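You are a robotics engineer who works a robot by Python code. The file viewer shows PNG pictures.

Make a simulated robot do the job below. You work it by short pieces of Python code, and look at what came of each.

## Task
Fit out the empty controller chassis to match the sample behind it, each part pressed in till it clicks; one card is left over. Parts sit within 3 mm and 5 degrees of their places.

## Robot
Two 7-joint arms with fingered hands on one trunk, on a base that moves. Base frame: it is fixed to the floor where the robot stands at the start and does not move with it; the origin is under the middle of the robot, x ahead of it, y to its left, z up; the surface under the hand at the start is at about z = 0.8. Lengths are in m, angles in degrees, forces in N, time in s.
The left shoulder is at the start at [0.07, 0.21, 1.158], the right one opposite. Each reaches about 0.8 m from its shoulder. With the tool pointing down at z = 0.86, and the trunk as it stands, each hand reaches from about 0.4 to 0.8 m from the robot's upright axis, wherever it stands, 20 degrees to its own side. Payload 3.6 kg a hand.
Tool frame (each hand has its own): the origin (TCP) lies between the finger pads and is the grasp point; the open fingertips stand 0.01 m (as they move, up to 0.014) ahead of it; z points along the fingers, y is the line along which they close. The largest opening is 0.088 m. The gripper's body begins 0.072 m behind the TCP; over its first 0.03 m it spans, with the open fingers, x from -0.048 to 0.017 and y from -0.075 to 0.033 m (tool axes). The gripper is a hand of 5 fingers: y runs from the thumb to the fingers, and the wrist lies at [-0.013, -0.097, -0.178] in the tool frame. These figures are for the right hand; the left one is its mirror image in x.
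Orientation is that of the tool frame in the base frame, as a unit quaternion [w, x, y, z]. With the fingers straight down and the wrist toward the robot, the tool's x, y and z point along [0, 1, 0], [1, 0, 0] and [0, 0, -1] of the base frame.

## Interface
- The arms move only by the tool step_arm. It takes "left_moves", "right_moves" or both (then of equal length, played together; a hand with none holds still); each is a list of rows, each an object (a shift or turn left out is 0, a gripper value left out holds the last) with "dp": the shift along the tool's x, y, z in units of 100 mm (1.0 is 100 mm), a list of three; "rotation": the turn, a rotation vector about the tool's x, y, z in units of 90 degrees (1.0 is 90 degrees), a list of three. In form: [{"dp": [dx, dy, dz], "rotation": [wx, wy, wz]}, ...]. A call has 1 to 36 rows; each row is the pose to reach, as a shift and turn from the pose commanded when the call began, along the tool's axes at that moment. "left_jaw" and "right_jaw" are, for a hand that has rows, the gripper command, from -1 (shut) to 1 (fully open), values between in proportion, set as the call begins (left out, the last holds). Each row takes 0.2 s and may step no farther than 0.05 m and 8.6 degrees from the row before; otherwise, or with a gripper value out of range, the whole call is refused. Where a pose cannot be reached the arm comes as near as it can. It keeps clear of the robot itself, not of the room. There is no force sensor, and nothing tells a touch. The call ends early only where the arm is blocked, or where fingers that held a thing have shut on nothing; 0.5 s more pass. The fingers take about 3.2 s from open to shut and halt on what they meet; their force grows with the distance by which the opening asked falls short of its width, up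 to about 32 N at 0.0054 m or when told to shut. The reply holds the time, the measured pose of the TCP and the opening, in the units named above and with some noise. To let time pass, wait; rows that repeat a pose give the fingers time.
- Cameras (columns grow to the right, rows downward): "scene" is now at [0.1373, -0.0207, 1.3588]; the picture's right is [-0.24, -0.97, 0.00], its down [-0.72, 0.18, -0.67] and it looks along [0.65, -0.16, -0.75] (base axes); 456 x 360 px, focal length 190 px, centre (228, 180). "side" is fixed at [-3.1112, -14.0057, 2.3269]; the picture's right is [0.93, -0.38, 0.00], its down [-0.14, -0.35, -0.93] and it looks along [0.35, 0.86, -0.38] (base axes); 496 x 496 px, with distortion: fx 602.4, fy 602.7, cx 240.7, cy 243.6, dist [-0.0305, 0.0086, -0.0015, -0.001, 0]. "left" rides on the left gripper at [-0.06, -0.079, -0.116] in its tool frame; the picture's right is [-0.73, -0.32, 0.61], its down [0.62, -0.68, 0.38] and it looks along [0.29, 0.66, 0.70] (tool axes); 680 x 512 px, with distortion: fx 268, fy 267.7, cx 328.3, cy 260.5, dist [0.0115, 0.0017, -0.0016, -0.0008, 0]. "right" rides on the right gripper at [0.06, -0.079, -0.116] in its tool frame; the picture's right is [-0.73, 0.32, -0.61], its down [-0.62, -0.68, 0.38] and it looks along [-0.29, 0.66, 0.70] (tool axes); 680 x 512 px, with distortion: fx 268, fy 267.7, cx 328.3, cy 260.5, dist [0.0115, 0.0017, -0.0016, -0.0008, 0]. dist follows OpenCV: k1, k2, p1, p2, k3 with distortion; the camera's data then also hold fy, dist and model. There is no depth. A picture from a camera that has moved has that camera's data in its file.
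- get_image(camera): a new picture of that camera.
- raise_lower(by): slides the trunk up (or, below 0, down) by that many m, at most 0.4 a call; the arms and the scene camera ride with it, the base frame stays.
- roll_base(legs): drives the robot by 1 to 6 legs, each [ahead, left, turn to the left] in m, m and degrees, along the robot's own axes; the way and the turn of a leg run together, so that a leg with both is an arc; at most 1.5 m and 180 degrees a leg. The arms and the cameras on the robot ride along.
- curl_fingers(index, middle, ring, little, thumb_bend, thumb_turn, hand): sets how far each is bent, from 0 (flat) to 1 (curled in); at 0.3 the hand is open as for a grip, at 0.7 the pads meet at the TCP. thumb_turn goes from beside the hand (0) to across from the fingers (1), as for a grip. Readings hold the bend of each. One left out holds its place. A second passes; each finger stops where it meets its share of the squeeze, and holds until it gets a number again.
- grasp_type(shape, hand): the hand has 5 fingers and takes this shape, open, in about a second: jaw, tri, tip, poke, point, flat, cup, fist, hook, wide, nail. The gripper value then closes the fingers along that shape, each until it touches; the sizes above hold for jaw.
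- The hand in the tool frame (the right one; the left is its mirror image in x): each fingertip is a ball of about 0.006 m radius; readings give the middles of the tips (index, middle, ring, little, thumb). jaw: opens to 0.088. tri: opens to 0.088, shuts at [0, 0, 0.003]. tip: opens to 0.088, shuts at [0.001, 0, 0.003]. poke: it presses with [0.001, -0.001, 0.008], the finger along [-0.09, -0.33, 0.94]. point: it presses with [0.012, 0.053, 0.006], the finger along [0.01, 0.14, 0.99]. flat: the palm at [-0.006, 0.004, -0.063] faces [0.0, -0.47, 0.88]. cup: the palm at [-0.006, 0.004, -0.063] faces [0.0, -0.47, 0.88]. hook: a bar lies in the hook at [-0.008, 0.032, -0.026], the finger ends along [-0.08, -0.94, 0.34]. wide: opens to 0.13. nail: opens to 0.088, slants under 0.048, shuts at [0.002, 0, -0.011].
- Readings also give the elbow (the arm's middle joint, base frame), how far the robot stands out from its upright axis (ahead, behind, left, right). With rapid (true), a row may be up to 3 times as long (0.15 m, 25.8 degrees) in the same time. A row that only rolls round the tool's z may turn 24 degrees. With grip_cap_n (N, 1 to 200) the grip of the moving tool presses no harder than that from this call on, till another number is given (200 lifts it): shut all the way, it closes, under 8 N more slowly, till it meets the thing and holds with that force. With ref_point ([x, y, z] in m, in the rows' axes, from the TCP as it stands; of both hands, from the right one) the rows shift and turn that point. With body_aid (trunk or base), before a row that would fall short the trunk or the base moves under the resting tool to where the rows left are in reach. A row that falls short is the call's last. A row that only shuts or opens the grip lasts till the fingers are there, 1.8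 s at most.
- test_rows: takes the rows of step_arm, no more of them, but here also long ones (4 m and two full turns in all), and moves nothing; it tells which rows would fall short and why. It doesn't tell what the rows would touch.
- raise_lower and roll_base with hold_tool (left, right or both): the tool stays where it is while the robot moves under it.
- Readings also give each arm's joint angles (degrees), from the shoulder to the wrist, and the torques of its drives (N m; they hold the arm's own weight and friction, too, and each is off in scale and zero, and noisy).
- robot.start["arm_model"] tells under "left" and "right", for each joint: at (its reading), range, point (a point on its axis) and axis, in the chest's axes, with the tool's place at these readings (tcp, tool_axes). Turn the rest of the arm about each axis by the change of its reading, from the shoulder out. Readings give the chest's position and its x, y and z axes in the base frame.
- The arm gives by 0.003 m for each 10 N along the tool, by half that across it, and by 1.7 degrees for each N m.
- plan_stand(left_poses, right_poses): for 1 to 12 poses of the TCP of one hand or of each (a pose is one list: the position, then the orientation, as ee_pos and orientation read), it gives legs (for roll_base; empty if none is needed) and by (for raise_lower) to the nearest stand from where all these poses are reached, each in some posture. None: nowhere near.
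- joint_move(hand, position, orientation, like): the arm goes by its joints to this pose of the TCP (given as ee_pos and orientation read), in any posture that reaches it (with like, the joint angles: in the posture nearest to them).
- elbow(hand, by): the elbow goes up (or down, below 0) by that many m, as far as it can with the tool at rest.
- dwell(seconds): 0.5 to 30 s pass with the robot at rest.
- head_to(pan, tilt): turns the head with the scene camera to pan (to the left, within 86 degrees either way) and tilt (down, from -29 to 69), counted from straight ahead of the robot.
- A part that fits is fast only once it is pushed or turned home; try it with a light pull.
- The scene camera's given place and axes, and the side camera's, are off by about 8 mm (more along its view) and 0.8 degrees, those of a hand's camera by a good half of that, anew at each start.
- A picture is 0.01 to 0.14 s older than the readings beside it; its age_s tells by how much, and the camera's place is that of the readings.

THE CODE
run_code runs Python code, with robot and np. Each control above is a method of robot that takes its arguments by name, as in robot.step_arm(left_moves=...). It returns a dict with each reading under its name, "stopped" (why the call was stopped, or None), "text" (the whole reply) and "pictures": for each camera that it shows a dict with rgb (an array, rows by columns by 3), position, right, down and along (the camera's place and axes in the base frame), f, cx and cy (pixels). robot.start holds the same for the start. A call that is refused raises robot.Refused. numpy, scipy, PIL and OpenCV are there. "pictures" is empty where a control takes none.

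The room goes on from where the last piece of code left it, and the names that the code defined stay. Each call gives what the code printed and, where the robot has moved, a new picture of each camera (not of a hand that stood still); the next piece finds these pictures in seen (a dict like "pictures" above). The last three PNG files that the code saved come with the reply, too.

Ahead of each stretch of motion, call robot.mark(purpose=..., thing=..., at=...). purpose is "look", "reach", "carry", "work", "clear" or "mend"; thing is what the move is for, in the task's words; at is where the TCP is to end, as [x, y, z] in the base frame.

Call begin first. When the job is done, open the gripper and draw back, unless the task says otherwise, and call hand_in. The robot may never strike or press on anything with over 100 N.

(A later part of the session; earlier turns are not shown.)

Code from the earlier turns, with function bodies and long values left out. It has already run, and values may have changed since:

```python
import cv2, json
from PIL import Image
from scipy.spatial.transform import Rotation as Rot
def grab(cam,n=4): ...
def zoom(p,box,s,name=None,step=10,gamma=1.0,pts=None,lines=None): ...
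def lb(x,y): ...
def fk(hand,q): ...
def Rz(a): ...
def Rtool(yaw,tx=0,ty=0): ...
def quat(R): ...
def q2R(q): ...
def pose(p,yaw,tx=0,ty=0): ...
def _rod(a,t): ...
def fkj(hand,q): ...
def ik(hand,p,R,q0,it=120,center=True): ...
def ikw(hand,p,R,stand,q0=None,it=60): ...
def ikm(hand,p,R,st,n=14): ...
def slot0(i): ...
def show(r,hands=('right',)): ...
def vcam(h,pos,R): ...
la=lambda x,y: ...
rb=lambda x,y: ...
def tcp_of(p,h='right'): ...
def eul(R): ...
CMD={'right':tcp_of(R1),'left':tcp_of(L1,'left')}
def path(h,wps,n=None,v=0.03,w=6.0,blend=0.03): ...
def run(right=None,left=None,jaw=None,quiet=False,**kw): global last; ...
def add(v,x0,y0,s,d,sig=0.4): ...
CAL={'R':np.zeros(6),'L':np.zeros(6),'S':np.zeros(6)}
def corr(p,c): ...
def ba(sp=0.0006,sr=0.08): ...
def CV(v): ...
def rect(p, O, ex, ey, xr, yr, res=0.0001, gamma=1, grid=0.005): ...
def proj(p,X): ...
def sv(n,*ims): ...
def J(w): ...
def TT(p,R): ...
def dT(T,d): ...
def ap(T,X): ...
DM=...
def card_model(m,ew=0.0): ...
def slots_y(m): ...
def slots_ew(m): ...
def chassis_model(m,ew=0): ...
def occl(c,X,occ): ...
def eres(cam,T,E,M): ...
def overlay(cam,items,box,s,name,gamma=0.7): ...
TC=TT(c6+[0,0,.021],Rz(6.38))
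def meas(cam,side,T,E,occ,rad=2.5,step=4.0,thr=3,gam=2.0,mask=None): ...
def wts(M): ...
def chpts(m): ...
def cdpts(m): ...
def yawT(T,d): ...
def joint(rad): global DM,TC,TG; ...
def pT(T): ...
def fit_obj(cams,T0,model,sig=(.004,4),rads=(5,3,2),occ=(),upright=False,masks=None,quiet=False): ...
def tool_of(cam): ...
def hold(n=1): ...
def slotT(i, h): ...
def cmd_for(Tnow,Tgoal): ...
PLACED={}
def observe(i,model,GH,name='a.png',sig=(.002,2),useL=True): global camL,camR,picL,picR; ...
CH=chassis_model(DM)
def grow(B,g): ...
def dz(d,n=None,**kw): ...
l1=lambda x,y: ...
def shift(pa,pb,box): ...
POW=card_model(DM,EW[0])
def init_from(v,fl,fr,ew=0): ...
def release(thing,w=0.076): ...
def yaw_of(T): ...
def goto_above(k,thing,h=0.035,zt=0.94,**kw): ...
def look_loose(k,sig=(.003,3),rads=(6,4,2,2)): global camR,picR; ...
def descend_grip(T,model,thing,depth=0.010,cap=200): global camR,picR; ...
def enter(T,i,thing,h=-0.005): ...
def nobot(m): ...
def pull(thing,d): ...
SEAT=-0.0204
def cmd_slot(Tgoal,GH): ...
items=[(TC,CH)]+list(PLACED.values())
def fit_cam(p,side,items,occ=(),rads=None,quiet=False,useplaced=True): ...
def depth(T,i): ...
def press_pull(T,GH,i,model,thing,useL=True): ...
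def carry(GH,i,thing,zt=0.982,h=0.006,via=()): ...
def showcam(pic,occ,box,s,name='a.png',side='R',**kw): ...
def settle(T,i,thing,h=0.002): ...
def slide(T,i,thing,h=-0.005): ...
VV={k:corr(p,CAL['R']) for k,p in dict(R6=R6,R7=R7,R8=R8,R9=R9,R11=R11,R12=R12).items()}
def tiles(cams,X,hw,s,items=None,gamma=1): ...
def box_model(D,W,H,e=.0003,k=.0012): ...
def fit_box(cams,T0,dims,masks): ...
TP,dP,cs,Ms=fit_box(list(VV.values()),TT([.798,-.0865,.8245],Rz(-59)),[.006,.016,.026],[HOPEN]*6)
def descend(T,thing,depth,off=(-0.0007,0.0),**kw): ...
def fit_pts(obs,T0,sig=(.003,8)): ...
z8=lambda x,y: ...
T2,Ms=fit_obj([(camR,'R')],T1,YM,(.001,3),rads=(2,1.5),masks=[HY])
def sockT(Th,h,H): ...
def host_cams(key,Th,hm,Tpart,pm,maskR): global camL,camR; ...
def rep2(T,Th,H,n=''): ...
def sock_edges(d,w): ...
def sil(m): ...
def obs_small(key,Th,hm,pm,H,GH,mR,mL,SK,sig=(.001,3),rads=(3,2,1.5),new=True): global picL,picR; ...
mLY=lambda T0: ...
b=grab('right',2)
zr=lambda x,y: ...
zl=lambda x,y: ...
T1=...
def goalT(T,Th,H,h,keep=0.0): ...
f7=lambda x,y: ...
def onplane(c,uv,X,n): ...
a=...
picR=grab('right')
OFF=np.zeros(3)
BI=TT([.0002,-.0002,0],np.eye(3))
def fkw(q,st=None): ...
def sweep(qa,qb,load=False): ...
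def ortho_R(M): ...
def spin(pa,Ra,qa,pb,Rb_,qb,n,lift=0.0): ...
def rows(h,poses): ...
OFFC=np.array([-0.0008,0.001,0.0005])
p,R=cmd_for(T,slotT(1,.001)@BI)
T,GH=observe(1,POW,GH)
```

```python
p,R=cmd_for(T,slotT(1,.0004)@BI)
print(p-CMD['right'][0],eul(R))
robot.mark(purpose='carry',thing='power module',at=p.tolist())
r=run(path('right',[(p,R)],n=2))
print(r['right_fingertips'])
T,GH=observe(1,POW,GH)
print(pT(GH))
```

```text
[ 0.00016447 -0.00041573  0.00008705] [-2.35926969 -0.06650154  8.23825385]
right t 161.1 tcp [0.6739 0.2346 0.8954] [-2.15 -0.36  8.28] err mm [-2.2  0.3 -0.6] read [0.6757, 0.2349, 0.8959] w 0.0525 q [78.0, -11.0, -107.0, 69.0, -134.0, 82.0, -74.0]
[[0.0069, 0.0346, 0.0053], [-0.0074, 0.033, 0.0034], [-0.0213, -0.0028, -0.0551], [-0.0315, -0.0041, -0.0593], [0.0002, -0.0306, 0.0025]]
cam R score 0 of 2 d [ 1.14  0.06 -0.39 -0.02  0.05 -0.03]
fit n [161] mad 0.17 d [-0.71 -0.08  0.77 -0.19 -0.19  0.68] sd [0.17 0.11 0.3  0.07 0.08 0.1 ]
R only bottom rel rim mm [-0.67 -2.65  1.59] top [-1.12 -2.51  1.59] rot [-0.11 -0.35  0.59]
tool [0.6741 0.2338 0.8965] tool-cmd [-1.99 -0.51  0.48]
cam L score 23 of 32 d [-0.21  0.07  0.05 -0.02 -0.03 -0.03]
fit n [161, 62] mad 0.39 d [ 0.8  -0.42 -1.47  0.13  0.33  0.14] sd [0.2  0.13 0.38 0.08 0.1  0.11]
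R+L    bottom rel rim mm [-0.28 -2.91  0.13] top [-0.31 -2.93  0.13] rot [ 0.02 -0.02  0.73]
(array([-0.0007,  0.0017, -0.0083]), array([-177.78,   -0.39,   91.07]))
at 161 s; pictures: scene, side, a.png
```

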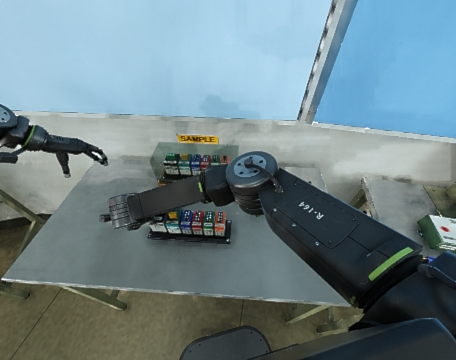

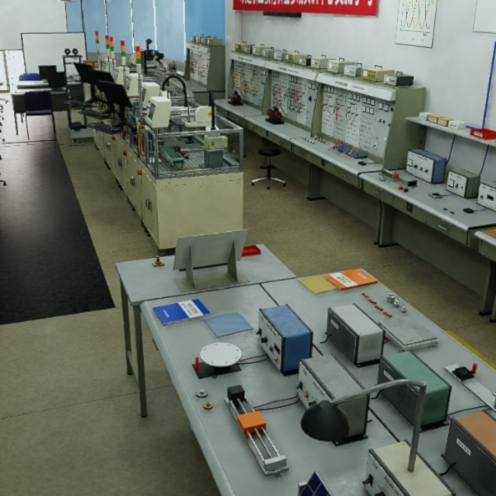

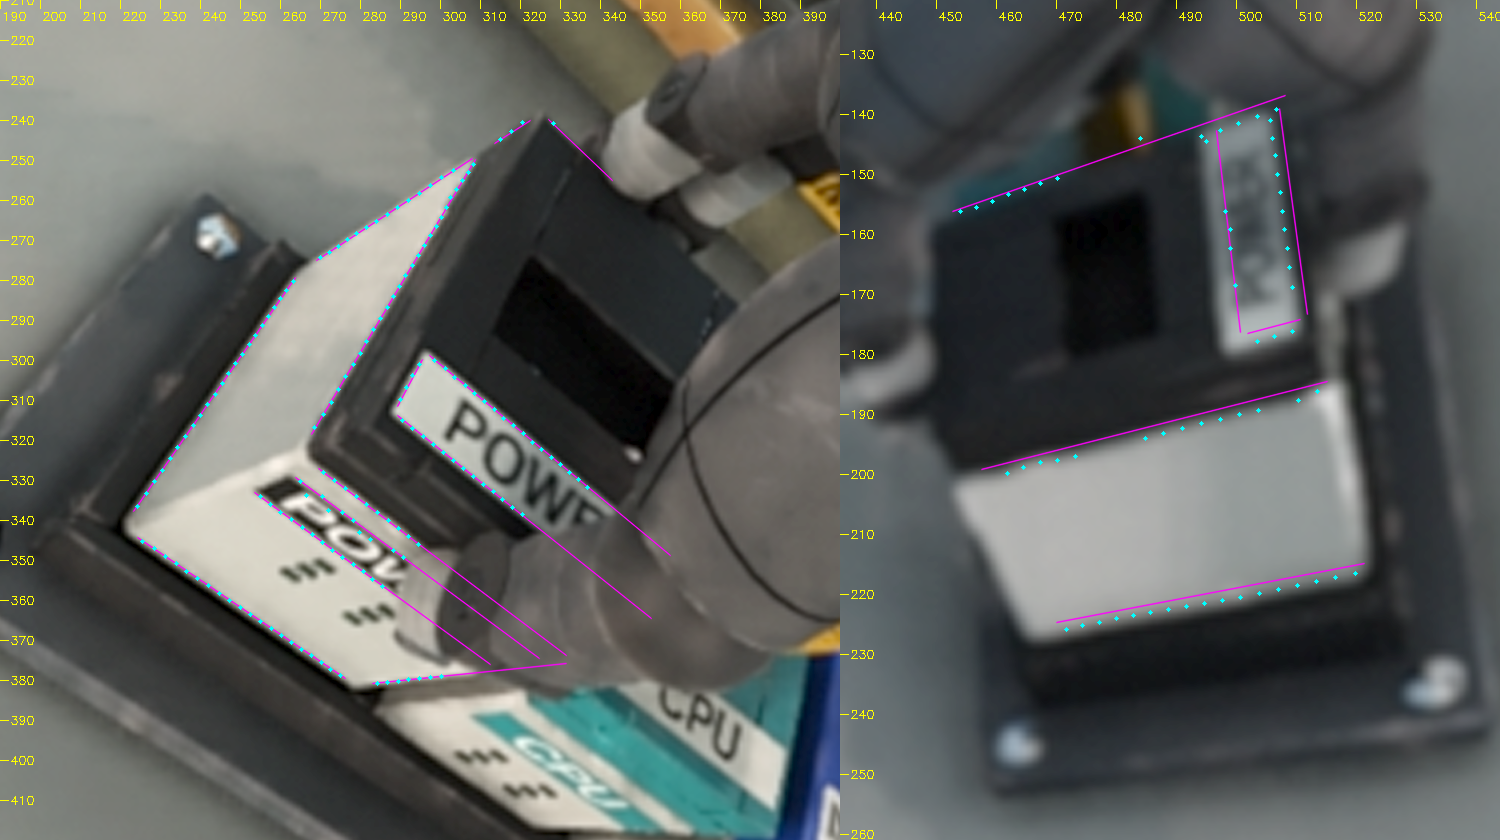

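```python
pR=grab('right',8); pL=grab('left',8)
cR=corr(pR,CAL['R']); 
print(tool_of(cR)[:3,3].round(4), (tool_of(cR)[:3,3]-CMD['right'][0])*1000, pR['r']['time_s'], pR['r']['right_fingertips'])
items=[(TC,CH)]+list(PLACED.values())
T1,Ms=fit_obj([(cR,'R')],tool_of(cR)@GH,POW,(.002,2),occ=[(t,m[1]) for t,m in items])
def repb(T,i,n=''):
    X=np.linalg.inv(slotT(i,0))@T; b=ap(X,[0,0,-DM['H']])+[0,0,DM['H']]
    print(n,'bottom rel rim mm',(b*1000).round(2),'top',(X[:3,3]*1000).round(2),'rot',pT(X)[1])
repb(T1,1)
cL,Ml,x=fit_cam(pL,'L',items,[(T1,POW[1])])
T2,Ms2=fit_obj([(cL,'L')],T1,POW,(.002,1),occ=[(t,m[1]) for t,m in items]); repb(T2,1,'L only')
O=ap(slotT(1,0),[0,0,-DM['H']]); print(O)
a=rect(pR if False else cR,O,-TC[:3,1],TC[:3,0],(-.055,.045),(-.05,.05),res=.000125,gamma=.5)
b=rect(cL,O,-TC[:3,1],TC[:3,0],(-.055,.045),(-.05,.05),res=.000125,gamma=.5)
Image.fromarray(np.hstack([a,b])).save('a.png')
print({k:np.round(CH[0][k],4) for k in ['rim0L','rim0R','rim5L','rim5R','rimF0','rimF5']}, POW[0]['botL'],POW[0]['botF'])
```

```text
Traceback (most recent call last):
  File "code94", line 3, in <module>
    print(tool_of(cR)[:3,3].round(4), (tool_of(cR)[:3,3]-CMD['right'][0])*1000, pR['r']['time_s'], pR['r']['right_fingertips'])
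                                                                                ~~~~~~~^^^^^^^^^^
KeyError: 'time_s'
at 161 s; pictures: none, as the robot has not moved
```

```python
print(tool_of(cR)[:3,3].round(4), (tool_of(cR)[:3,3]-CMD['right'][0])*1000)
items=[(TC,CH)]+list(PLACED.values())
T1,Ms=fit_obj([(cR,'R')],tool_of(cR)@GH,POW,(.002,2),occ=[(t,m[1]) for t,m in items])
def repb(T,i,n=''):
    X=np.linalg.inv(slotT(i,0))@T; b=ap(X,[0,0,-DM['H']])+[0,0,DM['H']]
    print(n,'bottom rel rim mm',(b*1000).round(2),'top',(X[:3,3]*1000).round(2),'rot',pT(X)[1])
repb(T1,1)
cL,Ml,x=fit_cam(pL,'L',items,[(T1,POW[1])])
T2,Ms2=fit_obj([(cL,'L')],T1,POW,(.002,1),occ=[(t,m[1]) for t,m in items]); repb(T2,1,'L only')
O=ap(slotT(1,0),[0,0,-DM['H']]); print(O)
a=rect(cR,O,-TC[:3,1],TC[:3,0],(-.055,.045),(-.05,.05),res=.000125,gamma=.5)
b=rect(cL,O,-TC[:3,1],TC[:3,0],(-.055,.045),(-.05,.05),res=.000125,gamma=.5)
Image.fromarray(np.hstack([a,b])).save('a.png')
print({k:CH[0][k] for k in ['rim0L','rim0R','rim5L','rim5R','rimF0','rimF5']}, POW[0]['botL'],POW[0]['botF'])
```

```text
[0.6739 0.2346 0.8954] [-2.19077535  0.31601169 -0.56306586]
fit n [161] mad 0.17 d [-0.8   0.43  1.45 -0.13 -0.33 -0.14] sd [0.17 0.11 0.3  0.07 0.08 0.1 ]
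 bottom rel rim mm [-0.78 -1.74  0.54] top [-1.22 -1.68  0.54] rot [-0.05 -0.34  0.6 ]
cam L score 25 of 33 d [-0.21  0.03  0.06 -0.02 -0.03 -0.03]
fit n [84] mad 0.32 d [ 2.66  1.95  0.95 -0.3   0.03 -0.04] sd [0.2  1.14 1.51 0.37 0.47 0.47]
L only bottom rel rim mm [ 1.82 -0.16  1.51] top [1.42 0.29 1.51] rot [-0.35 -0.31  0.56]
[0.67577218 0.23659939 0.83003727]
{'rim0L': ((np.float64(-0.027684601921014018), np.float64(0.232148978757649), 0), (np.float64(0.027684601921014018), np.float64(0.232148978757649), 0), [(0, 0, 1)], []), 'rim0R': ((np.float64(-0.027684601921014018), np.float64(0.1811575188439158), 0), (np.float64(0.027684601921014018), np.float64(0.1811575188439158), 0), [(0, 0, 1)], []), 'rim5L': ((np.float64(-0.027684601921014018), np.float64(0.01559516916279849), 0), (np.float64(0.027684601921014018), np.float64(0.01559516916279849), 0), [(0, 0, 1)], []), 'rim5R': ((np.float64(-0.027684601921014018), np.float64(-0.01559516916279849), 0), (np.float64(0.027684601921014018), np.float64(-0.01559516916279849), 0), [(0, 0, 1)], []), 'rimF0': ((np.float64(-0.029684601921014016), np.float64(0.1831575188439158), 0), (np.float64(-0.029684601921014016), np.float64(0.230148978757649), 0), [(0, 0, 1)], []), 'rimF5': ((np.float64(-0.029684601921014016), np.float64(-0.01359516916279849), 0), (np.float64(-0.029684601921014016), np.float64(0.01359516916279849), 0), [(0, 0, 1)], [])} ((np.float64(-0.02625271788223838), np.float64(0.024809307846355284), np.float64(-0.07368517360872384)), (np.float64(0.02625271788223838), np.float64(0.024809307846355284), np.float64(-0.07368517360872384)), [(0, 1, 0)], []) ((np.float64(-0.029111189132672376), np.float64(-0.02195083659592129), np.float64(-0.07368517360872384)), (np.float64(-0.029111189132672376), np.float64(0.02195083659592129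), np.float64(-0.07368517360872384)), [(-1, 0, 0)], [])
at 161 s; pictures: a.png
```

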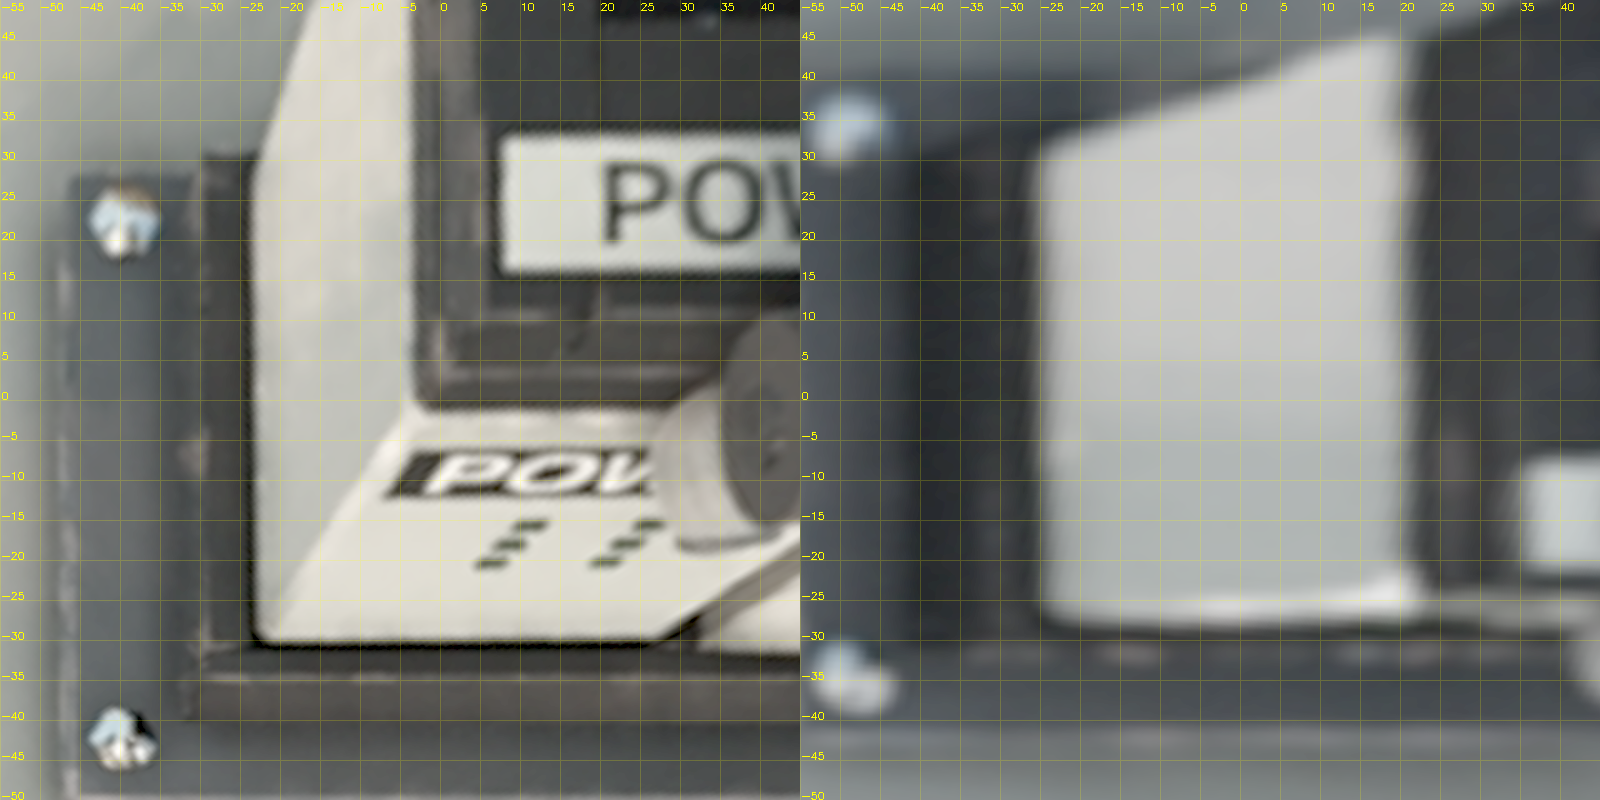

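```python
Tn=slotT(1,0)@TT([.0007,-.0017,.0008],Rot.from_euler('z',.6,degrees=True).as_matrix())
p1,R1=cmd_for(Tn,slotT(1,.001)); p2=p1+[0,0,-.0045]
robot.mark(purpose='carry',thing='power module',at=p2.tolist())
r=run([(p1,R1),(p1+[0,0,-.0004],R1),(p1+[0,0,-.0015],R1),(p1+[0,0,-.003],R1),(p2,R1)])
print(r['right_fingertips'],r['right_joint torques'])
def obs1(model=POW):
    global cR,cL,T1,GH,pR,pL
    pR=grab('right',5); pL=grab('left',5); cR=corr(pR,CAL['R'])
    T1,Ms=fit_obj([(cR,'R')],tool_of(cR)@GH,model,(.002,2),occ=[(t,m[1]) for t,m in items]); repb(T1,1,'R raw')
    GH=np.linalg.inv(tool_of(cR))@T1; print('GH',pT(GH))
    cL,Ml,x=fit_cam(pL,'L',items,[(T1,POW[1])])
    T2,Ms2=fit_obj([(cL,'L')],T1,model,(.002,1),occ=[(t,m[1]) for t,m in items]); repb(T2,1,'L only')
    a=rect(cR,O,-TC[:3,1],TC[:3,0],(-.055,.045),(-.05,.05),res=.000125,gamma=.5)
    b=rect(cL,O,-TC[:3,1],TC[:3,0],(-.055,.045),(-.05,.05),res=.000125,gamma=.5)
    Image.fromarray(np.hstack([a,b])).save('a.png')
obs1(nobot(POW))
```

```text
right t 162.4 tcp [0.6745 0.2373 0.8919] [-2.28 -0.37  7.64] err mm [-0.7  1.4  0.2] read [0.6748, 0.2377, 0.8912] w 0.0529 q [78.0, -12.0, -109.0, 67.0, -132.0, 81.0, -73.0]
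[[0.0069, 0.0346, 0.0053], [-0.0074, 0.033, 0.0034], [-0.0213, -0.0028, -0.0551], [-0.0315, -0.0041, -0.0593], [0.0002, -0.0306, 0.0025]] [13.81, -2.66, 4.23, -0.11, -0.67, 0.19, 0.01]
fit n [120] mad 0.22 d [-0.78  0.44  1.37 -0.78 -0.22  0.05] sd [0.18 0.12 0.34 0.16 0.16 0.13]
R raw bottom rel rim mm [-0.02 -0.13 -3.08] top [-0.34  0.95 -3.09] rot [-0.83 -0.24  0.15]
GH (array([-0.0003,  0.0009, -0.0097]), array([-178.56,   -0.17,   91.03]))
cam L score 18 of 23 d [-0.38  0.1  -0.    0.   -0.02  0.  ]
fit n [59] mad 0.29 d [ 1.28  0.57 -0.49  0.48  0.29  0.11] sd [0.2  0.96 1.32 0.97 0.57 0.5 ]
L only bottom rel rim mm [ 0.87  1.06 -3.58] top [ 0.94  1.52 -3.58] rot [-0.35  0.05  0.26]
at 162 s; pictures: scene, right, side, a.png
```

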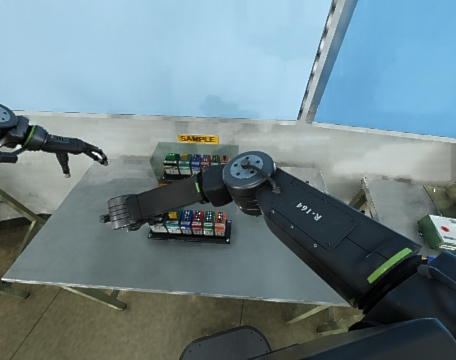

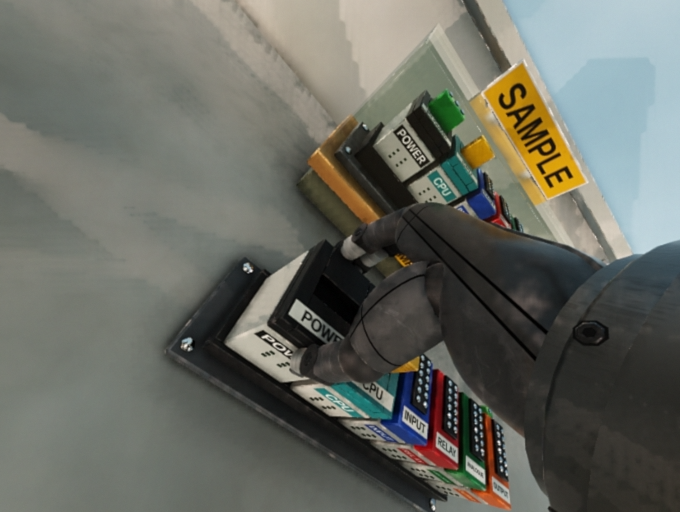

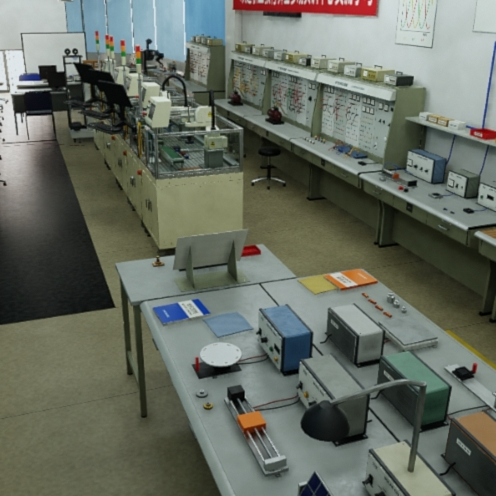

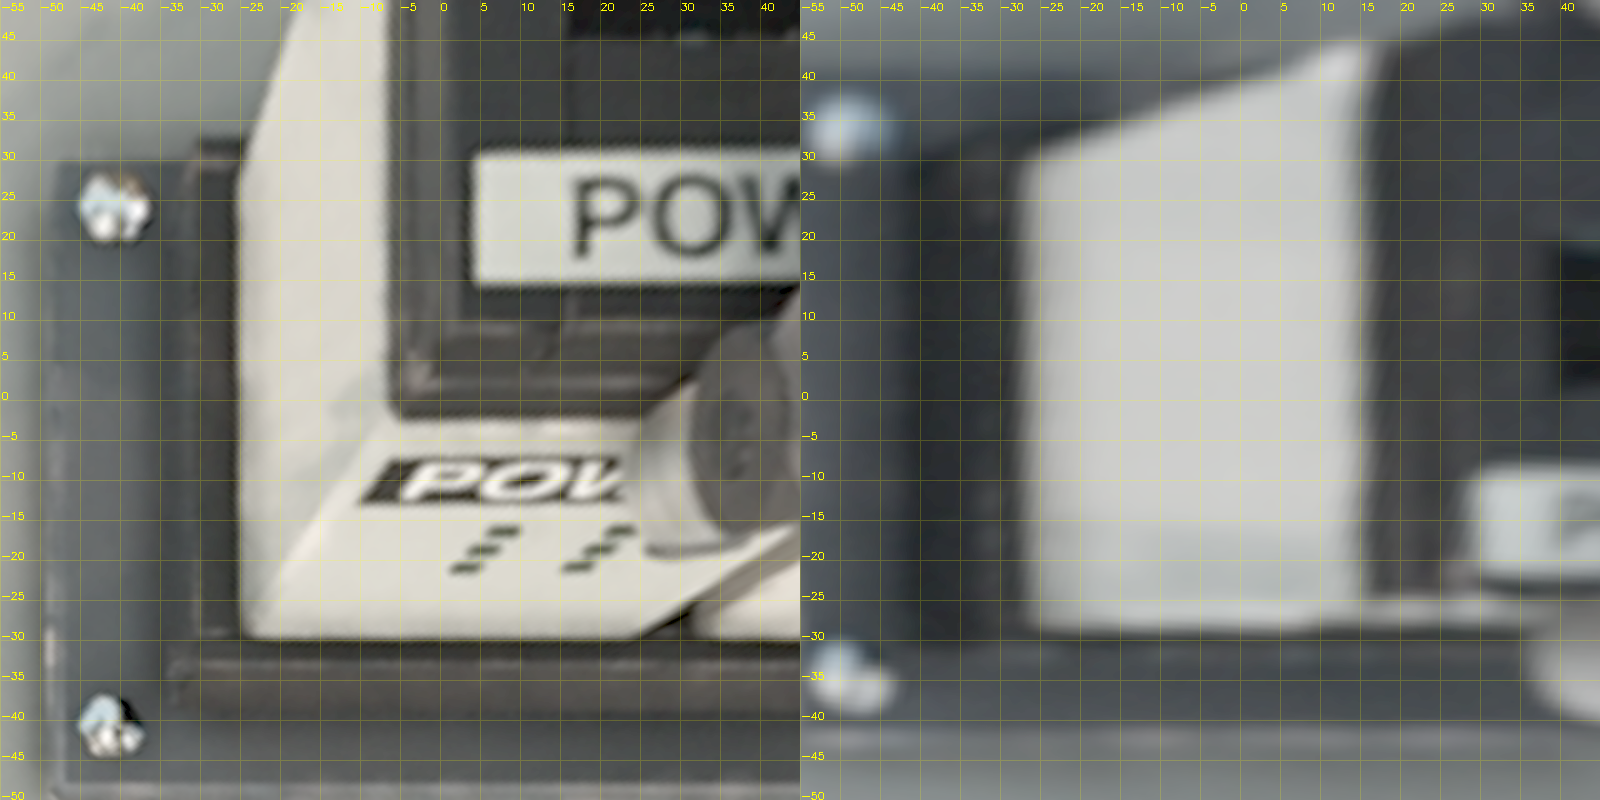

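```python
d=SEAT+0.0038-0.008
robot.mark(purpose='work',thing='power module',at=(CMD['right'][0]+[0,0,d]).tolist())
r=dz(d,8,grip_cap_n=200)
obs1(nobot(POW))
```

```text
right t 164.2 tcp [0.6736 0.2374 0.8742] [-2.27 -0.47  7.7 ] err mm [-1.7  1.5  7.1] read [0.6743, 0.2373, 0.8732] w 0.045 q [72.0, -12.0, -105.0, 64.0, -139.0, 81.0, -76.0]
tq [6.6, -3.51, 0.63, 0.93, 0.96, -0.44, -0.04] tips [[0.0071, 0.0346, 0.0037], [-0.01, 0.0333, 0.0043], [0.0003, -0.0306, 0.0038]]
fit n [111] mad 0.2 d [ 1.23 -1.17  1.54  0.75  0.5  -0.95] sd [0.24 0.14 0.44 0.2  0.2  0.14]
R raw bottom rel rim mm [ -0.26  -0.08 -19.19] top [ -0.06   0.02 -19.19] rot [-0.08  0.15 -0.75]
GH (array([-0.0015,  0.0021, -0.0112]), array([-177.82,   -0.7 ,   91.97]))
cam L score 16 of 24 d [-1.46  0.48  0.87 -0.03 -0.11  0.01]
fit n [64] mad 0.31 d [1.51 0.86 0.44 0.04 0.02 0.33] sd [0.23 1.02 1.43 0.76 0.62 0.57]
L only bottom rel rim mm [  1.24   0.81 -18.75] top [  1.46   0.86 -18.75] rot [-0.04  0.17 -0.42]
at 164 s; pictures: scene, right, side, a.png
```

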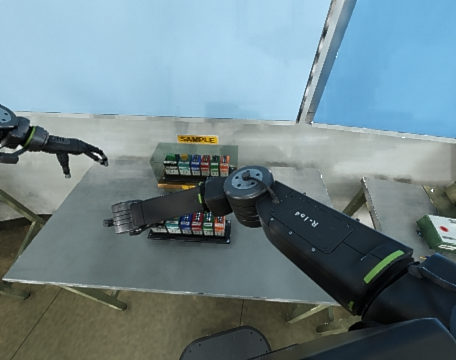

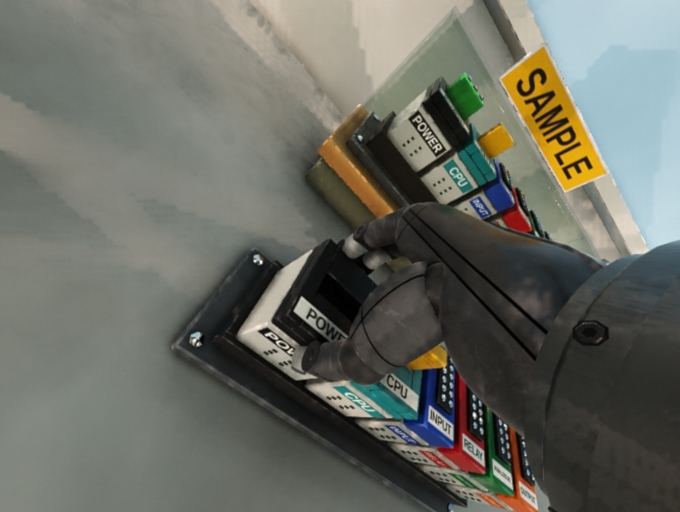

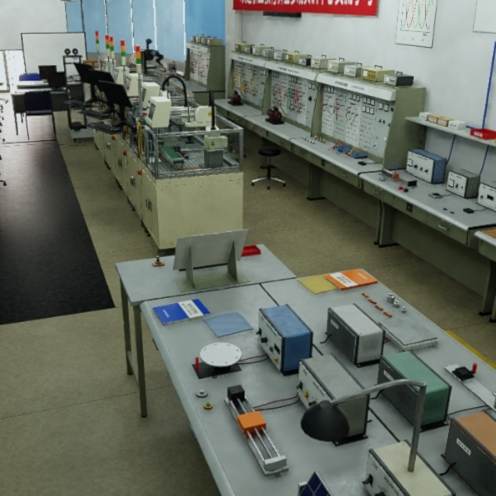

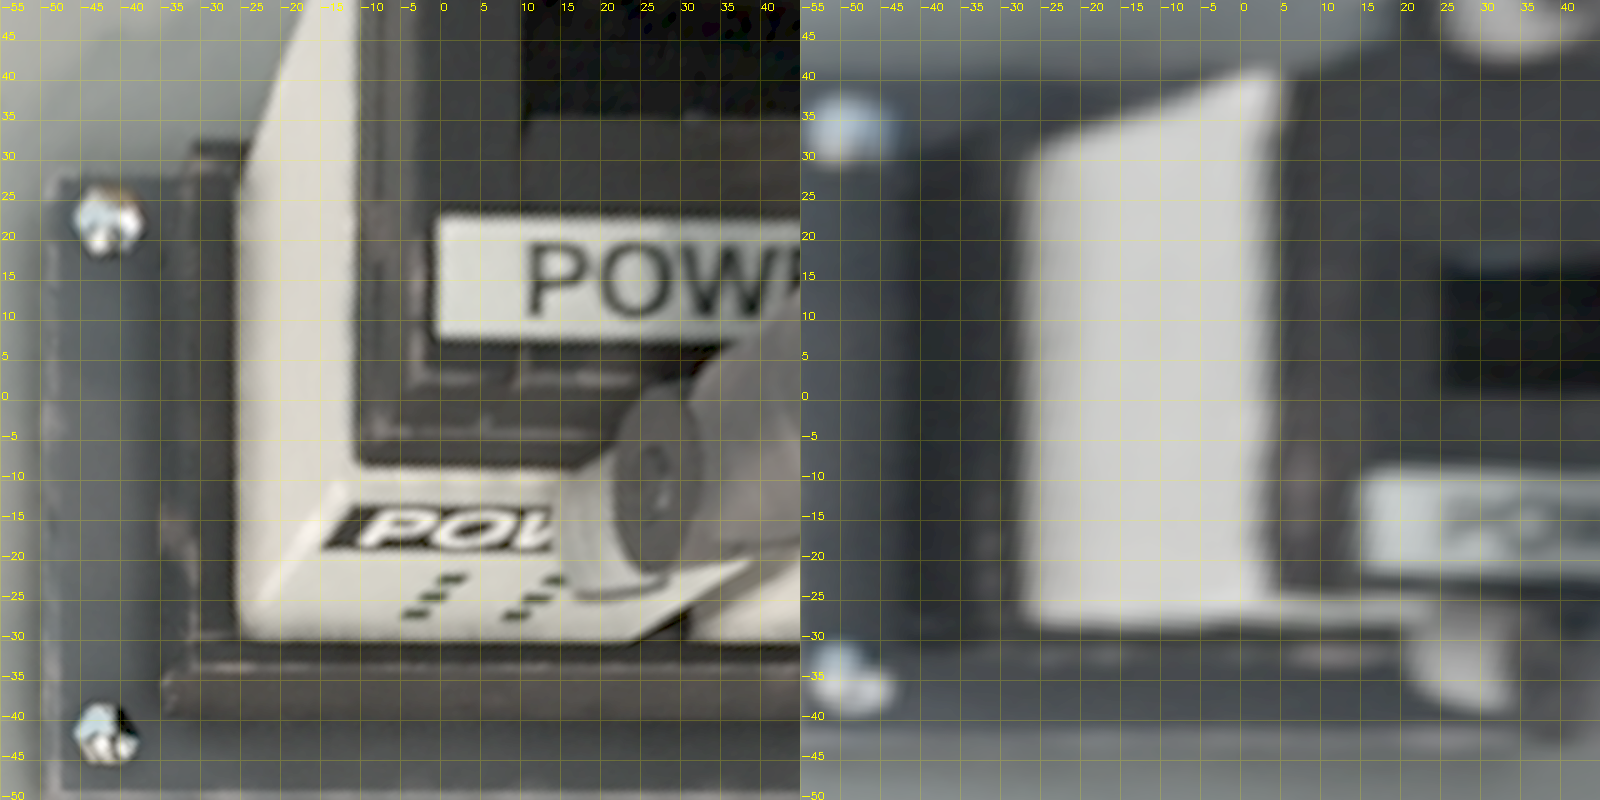

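```python
T,GH2=observe(1,nobot(POW),GH,name='b.png')
Of=O-TC[:3,0]*0.0292
a=rect(cR,Of,-TC[:3,1],[0,0,1],(-.035,.105),(-.01,.06),res=.0001,gamma=.6)
Image.fromarray(a).save('a.png')
Tc,Ms=fit_obj([(cR,'R')],PLACED['cpu'][0],PLACED['cpu'][1],(.002,.3),occ=[(t,m[1]) for t,m in items if m is not PLACED['cpu'][1]]+[(T1,POW[1])]); repb(Tc,2,'cpu')
```

```text
cam R score 1 of 1 d [ 0.42  0.01 -0.19 -0.01  0.02 -0.02]
fit n [112] mad 0.19 d [-0.    0.    0.01 -0.01 -0.   -0.01] sd [0.24 0.14 0.42 0.2  0.2  0.14]
R only bottom rel rim mm [ -0.25  -0.41 -18.75] top [ -0.06  -0.26 -18.75] rot [-0.11  0.15 -0.76]
tool [0.6736 0.2371 0.8747] tool-cmd [-1.63  1.21  7.56]
cam L score 18 of 27 d [-1.42  0.41  0.88 -0.04 -0.12  0.  ]
fit n [110, 64] mad 0.49 d [ 1.21 -0.62 -2.1   0.22  0.66  0.32] sd [0.18 0.12 0.33 0.22 0.19 0.16]
R+L    bottom rel rim mm [  0.09  -0.75 -20.84] top [  1.14  -0.9  -20.85] rot [ 0.11  0.81 -0.44]
fit n [96] mad 0.36 d [-0.92  0.68  1.83  0.07 -0.05 -0.16] sd [0.27 0.65 0.49 0.29 0.14 0.24]
cpu bottom rel rim mm [ -0.46   0.37 -18.47] top [ -0.52   0.28 -18.47] rot [ 0.07 -0.05 -0.16]
at 164 s; pictures: b.png, a.png
```

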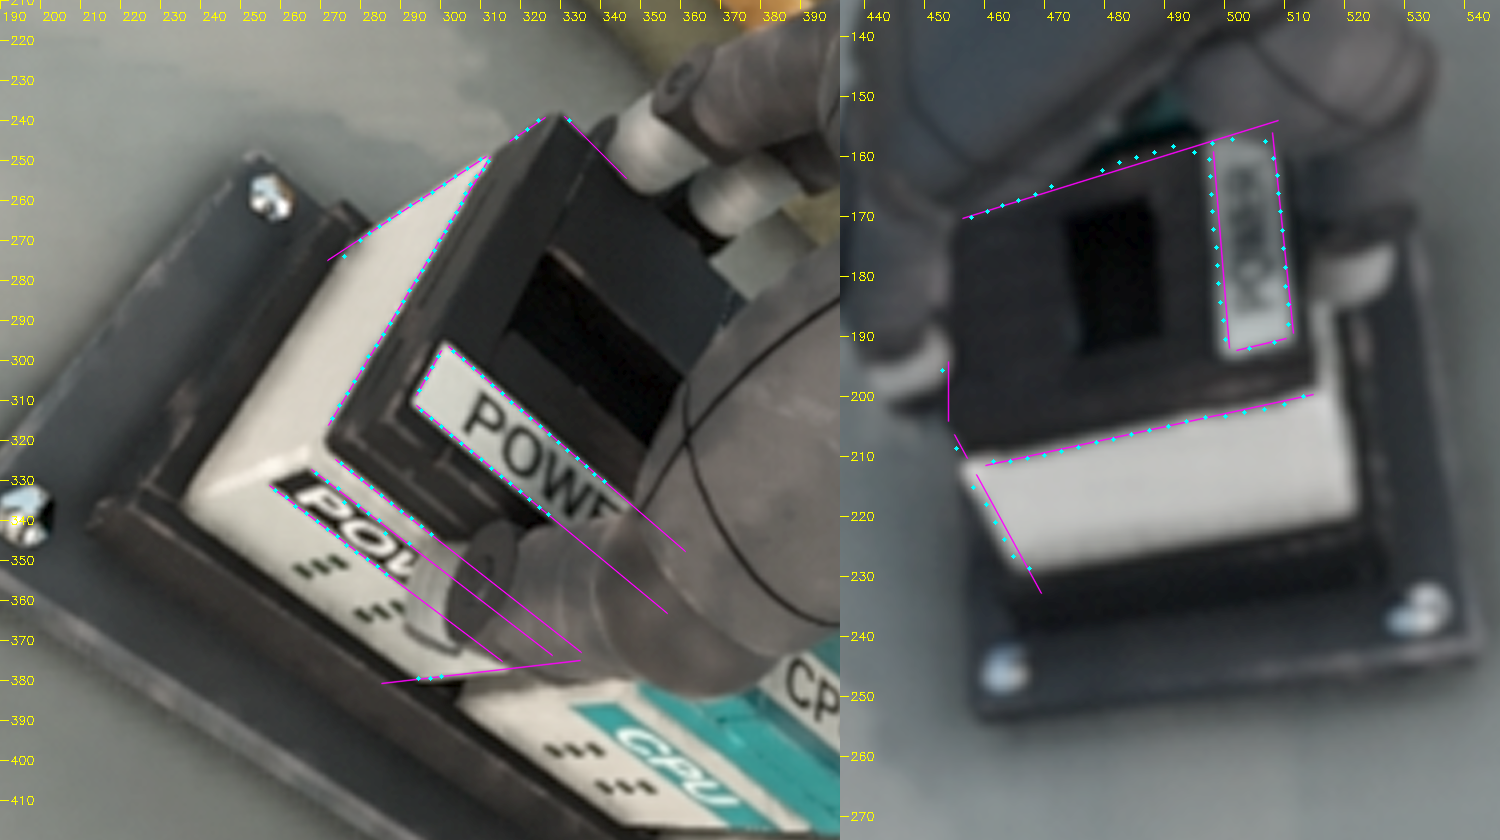

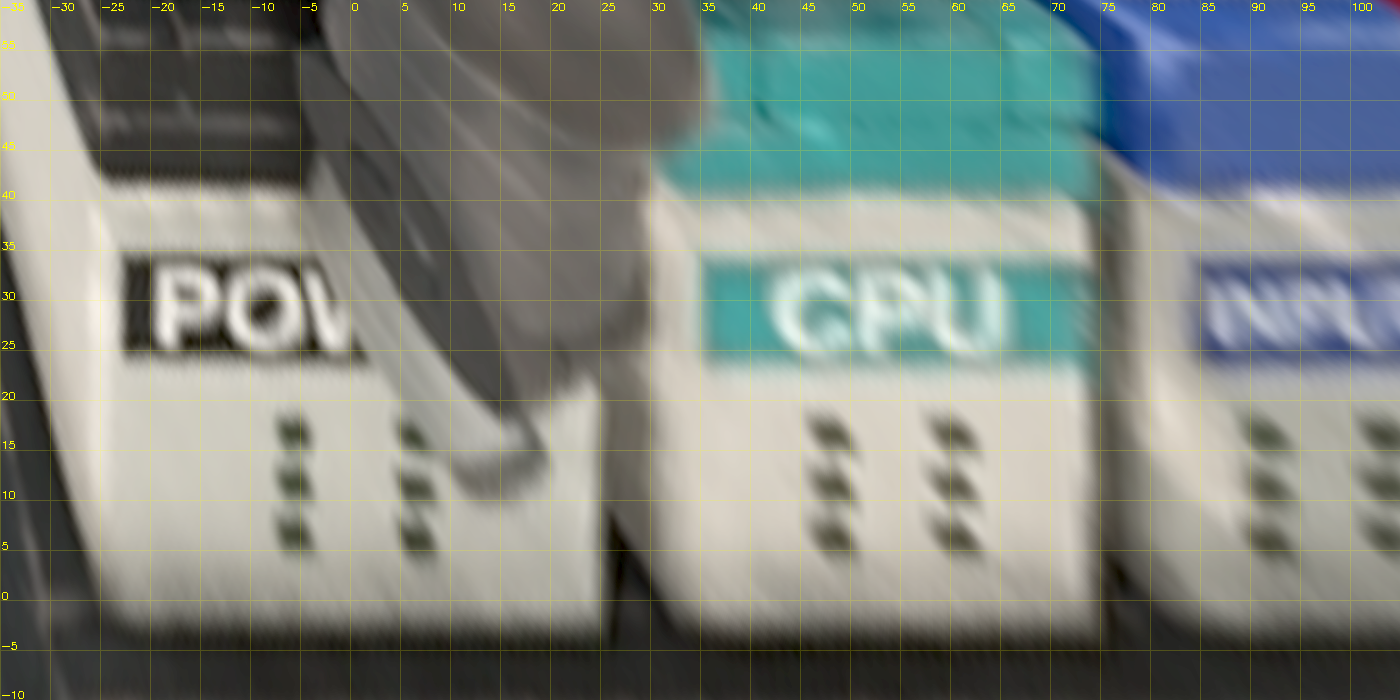

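```python
r=pull('power module',0.0108)
obs1(nobot(POW))
a=rect(cR,Of,-TC[:3,1],[0,0,1],(-.035,.105),(-.01,.06),res=.0001,gamma=.6)
Image.fromarray(a).save('a.png')
Tc,Ms=fit_obj([(cR,'R')],PLACED['cpu'][0],PLACED['cpu'][1],(.002,.3),occ=[(t,m[1]) for t,m in items if m is not PLACED['cpu'][1]]+[(T1,POW[1])]); repb(Tc,2,'cpu')
```

```text
right t 165.2 tcp [0.6744 0.236  0.8757] [-2.55 -0.21  7.24] err mm [-0.9  0.1 -2.2] read [0.6745, 0.2359, 0.8745] w 0.044 q [74.0, -12.0, -106.0, 65.0, -137.0, 82.0, -75.0]
tq [16.8, -4.96, 5.51, 1.21, -1.32, -0.43, 0.06] tips [[0.0083, 0.0356, 0.0042], [-0.006, 0.034, 0.0041], [0.0003, -0.0306, 0.0038]]
fit n [115] mad 0.19 d [-0.58  1.12 -1.3   0.23 -0.42  0.49] sd [0.19 0.12 0.35 0.18 0.16 0.13]
R raw bottom rel rim mm [  0.07  -0.48 -19.05] top [  0.07  -0.31 -19.05] rot [-0.13 -0.01 -0.72]
GH (array([-0.0004,  0.0015, -0.0099]), array([-177.59,   -0.27,   91.5 ]))
cam L score 25 of 38 d [-0.44 -0.67  0.32  0.01 -0.05 -0.06]
fit n [65] mad 0.35 d [ 1.43  1.16  0.57 -0.4   0.16 -0.  ] sd [0.22 1.09 1.55 0.95 0.65 0.52]
L only bottom rel rim mm [  1.31   0.14 -18.48] top [  1.52   0.83 -18.49] rot [-0.53  0.15 -0.72]
fit n [94] mad 0.35 d [-0.69  0.41  1.85  0.04 -0.19 -0.3 ] sd [0.28 0.71 0.54 0.29 0.16 0.29]
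cpu bottom rel rim mm [ -0.04   0.06 -18.45] top [ -0.29   0.01 -18.45] rot [ 0.04 -0.19 -0.3 ]
at 165 s; pictures: scene, side, a.png
```

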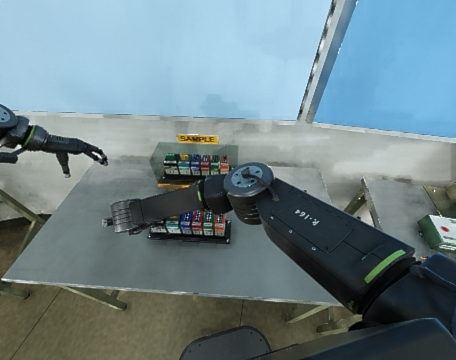

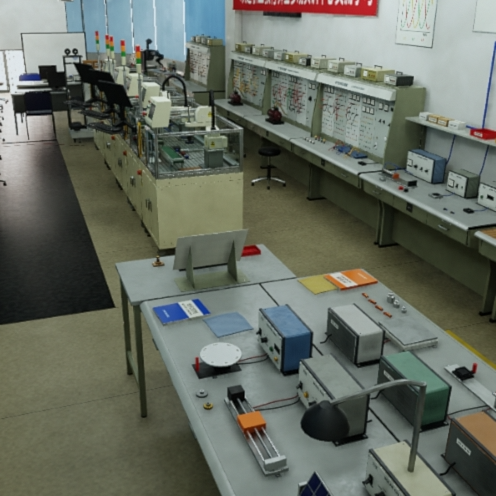

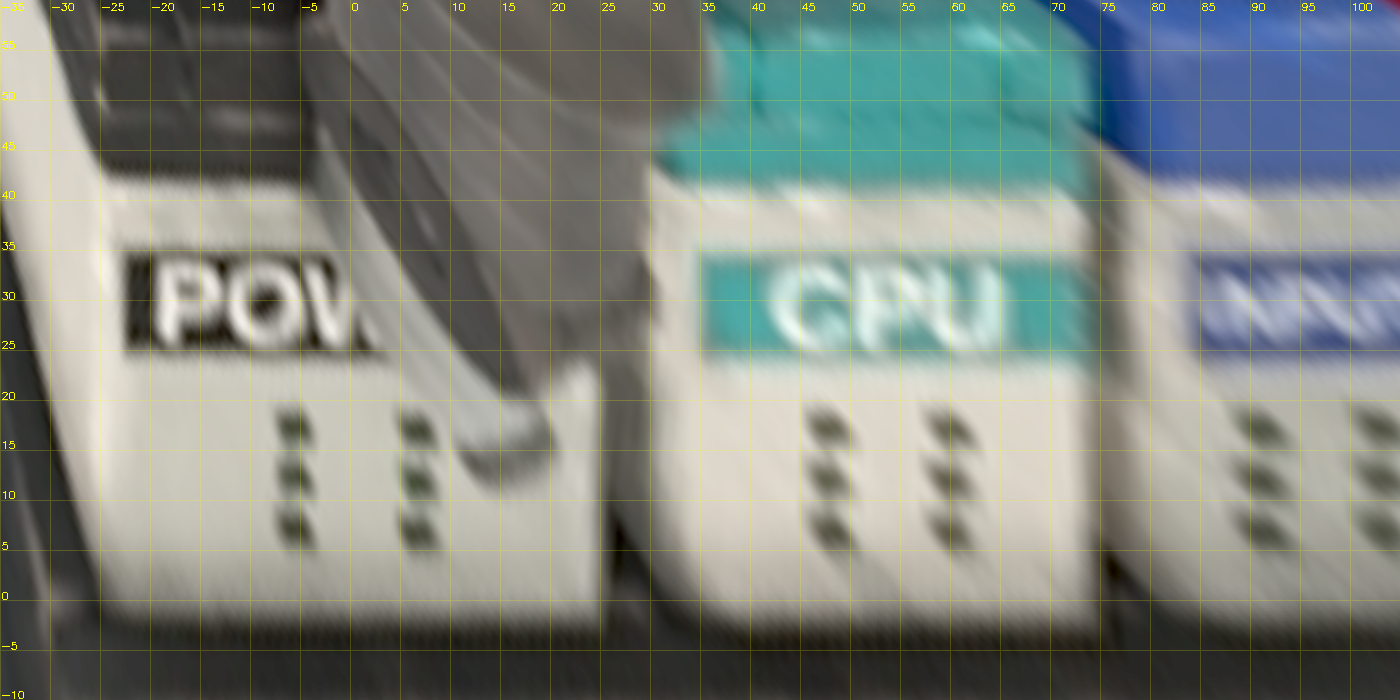

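```python
PLACED['power']=(slotT(1,-.0203)@TT([.0004,-.0004,0],np.eye(3)),nobot(POW))
print(pT(TP),dP,OFF,OFFC, type(VV), len(VV))
```

```text
(array([ 0.7961, -0.0869,  0.8239]), array([  0.  ,   0.  , -55.39])) [0.00687989 0.01631927 0.02580159] [0. 0. 0.] [-0.0008  0.001   0.0005] <class 'dict'> 6
at 165 s; pictures: none, as the robot has not moved
```

```python
print(VV.keys())
ims=[zoom(cR,(425,55,505,135),6,None,gamma=.8)]
for k,v in VV.items():
    c=v if isinstance(v,dict) else v[0]
    u=proj(c,TP[:3,3]-[0,0,.012])[0].astype(int)
    print(k,u,np.linalg.norm(c['position']-TP[:3,3]).round(3))
    if 30<u[0]<650 and 30<u[1]<480: ims.append(zoom(c,(u[0]-40,u[1]-40,u[0]+40,u[1]+40),6,None,gamma=.8))
while len(ims)%3: ims.append(ims[0]*0)
Image.fromarray(np.vstack([np.hstack(ims[i:i+3]) for i in range(0,len(ims),3)])).save('a.png')
Image.fromarray(cv2.resize(pL['rgb'],None,fx=2,fy=2,interpolation=cv2.INTER_CUBIC)).save('b.png')
```

```text
dict_keys(['R6', 'R7', 'R8', 'R9', 'R11', 'R12'])
R6 [180  93] 0.339
R7 [196  57] 0.313
R8 [266 468] 0.232
R9 [308 476] 0.194
R11 [199 170] 0.277
R12 [221 138] 0.248
at 165 s; pictures: a.png, b.png
```

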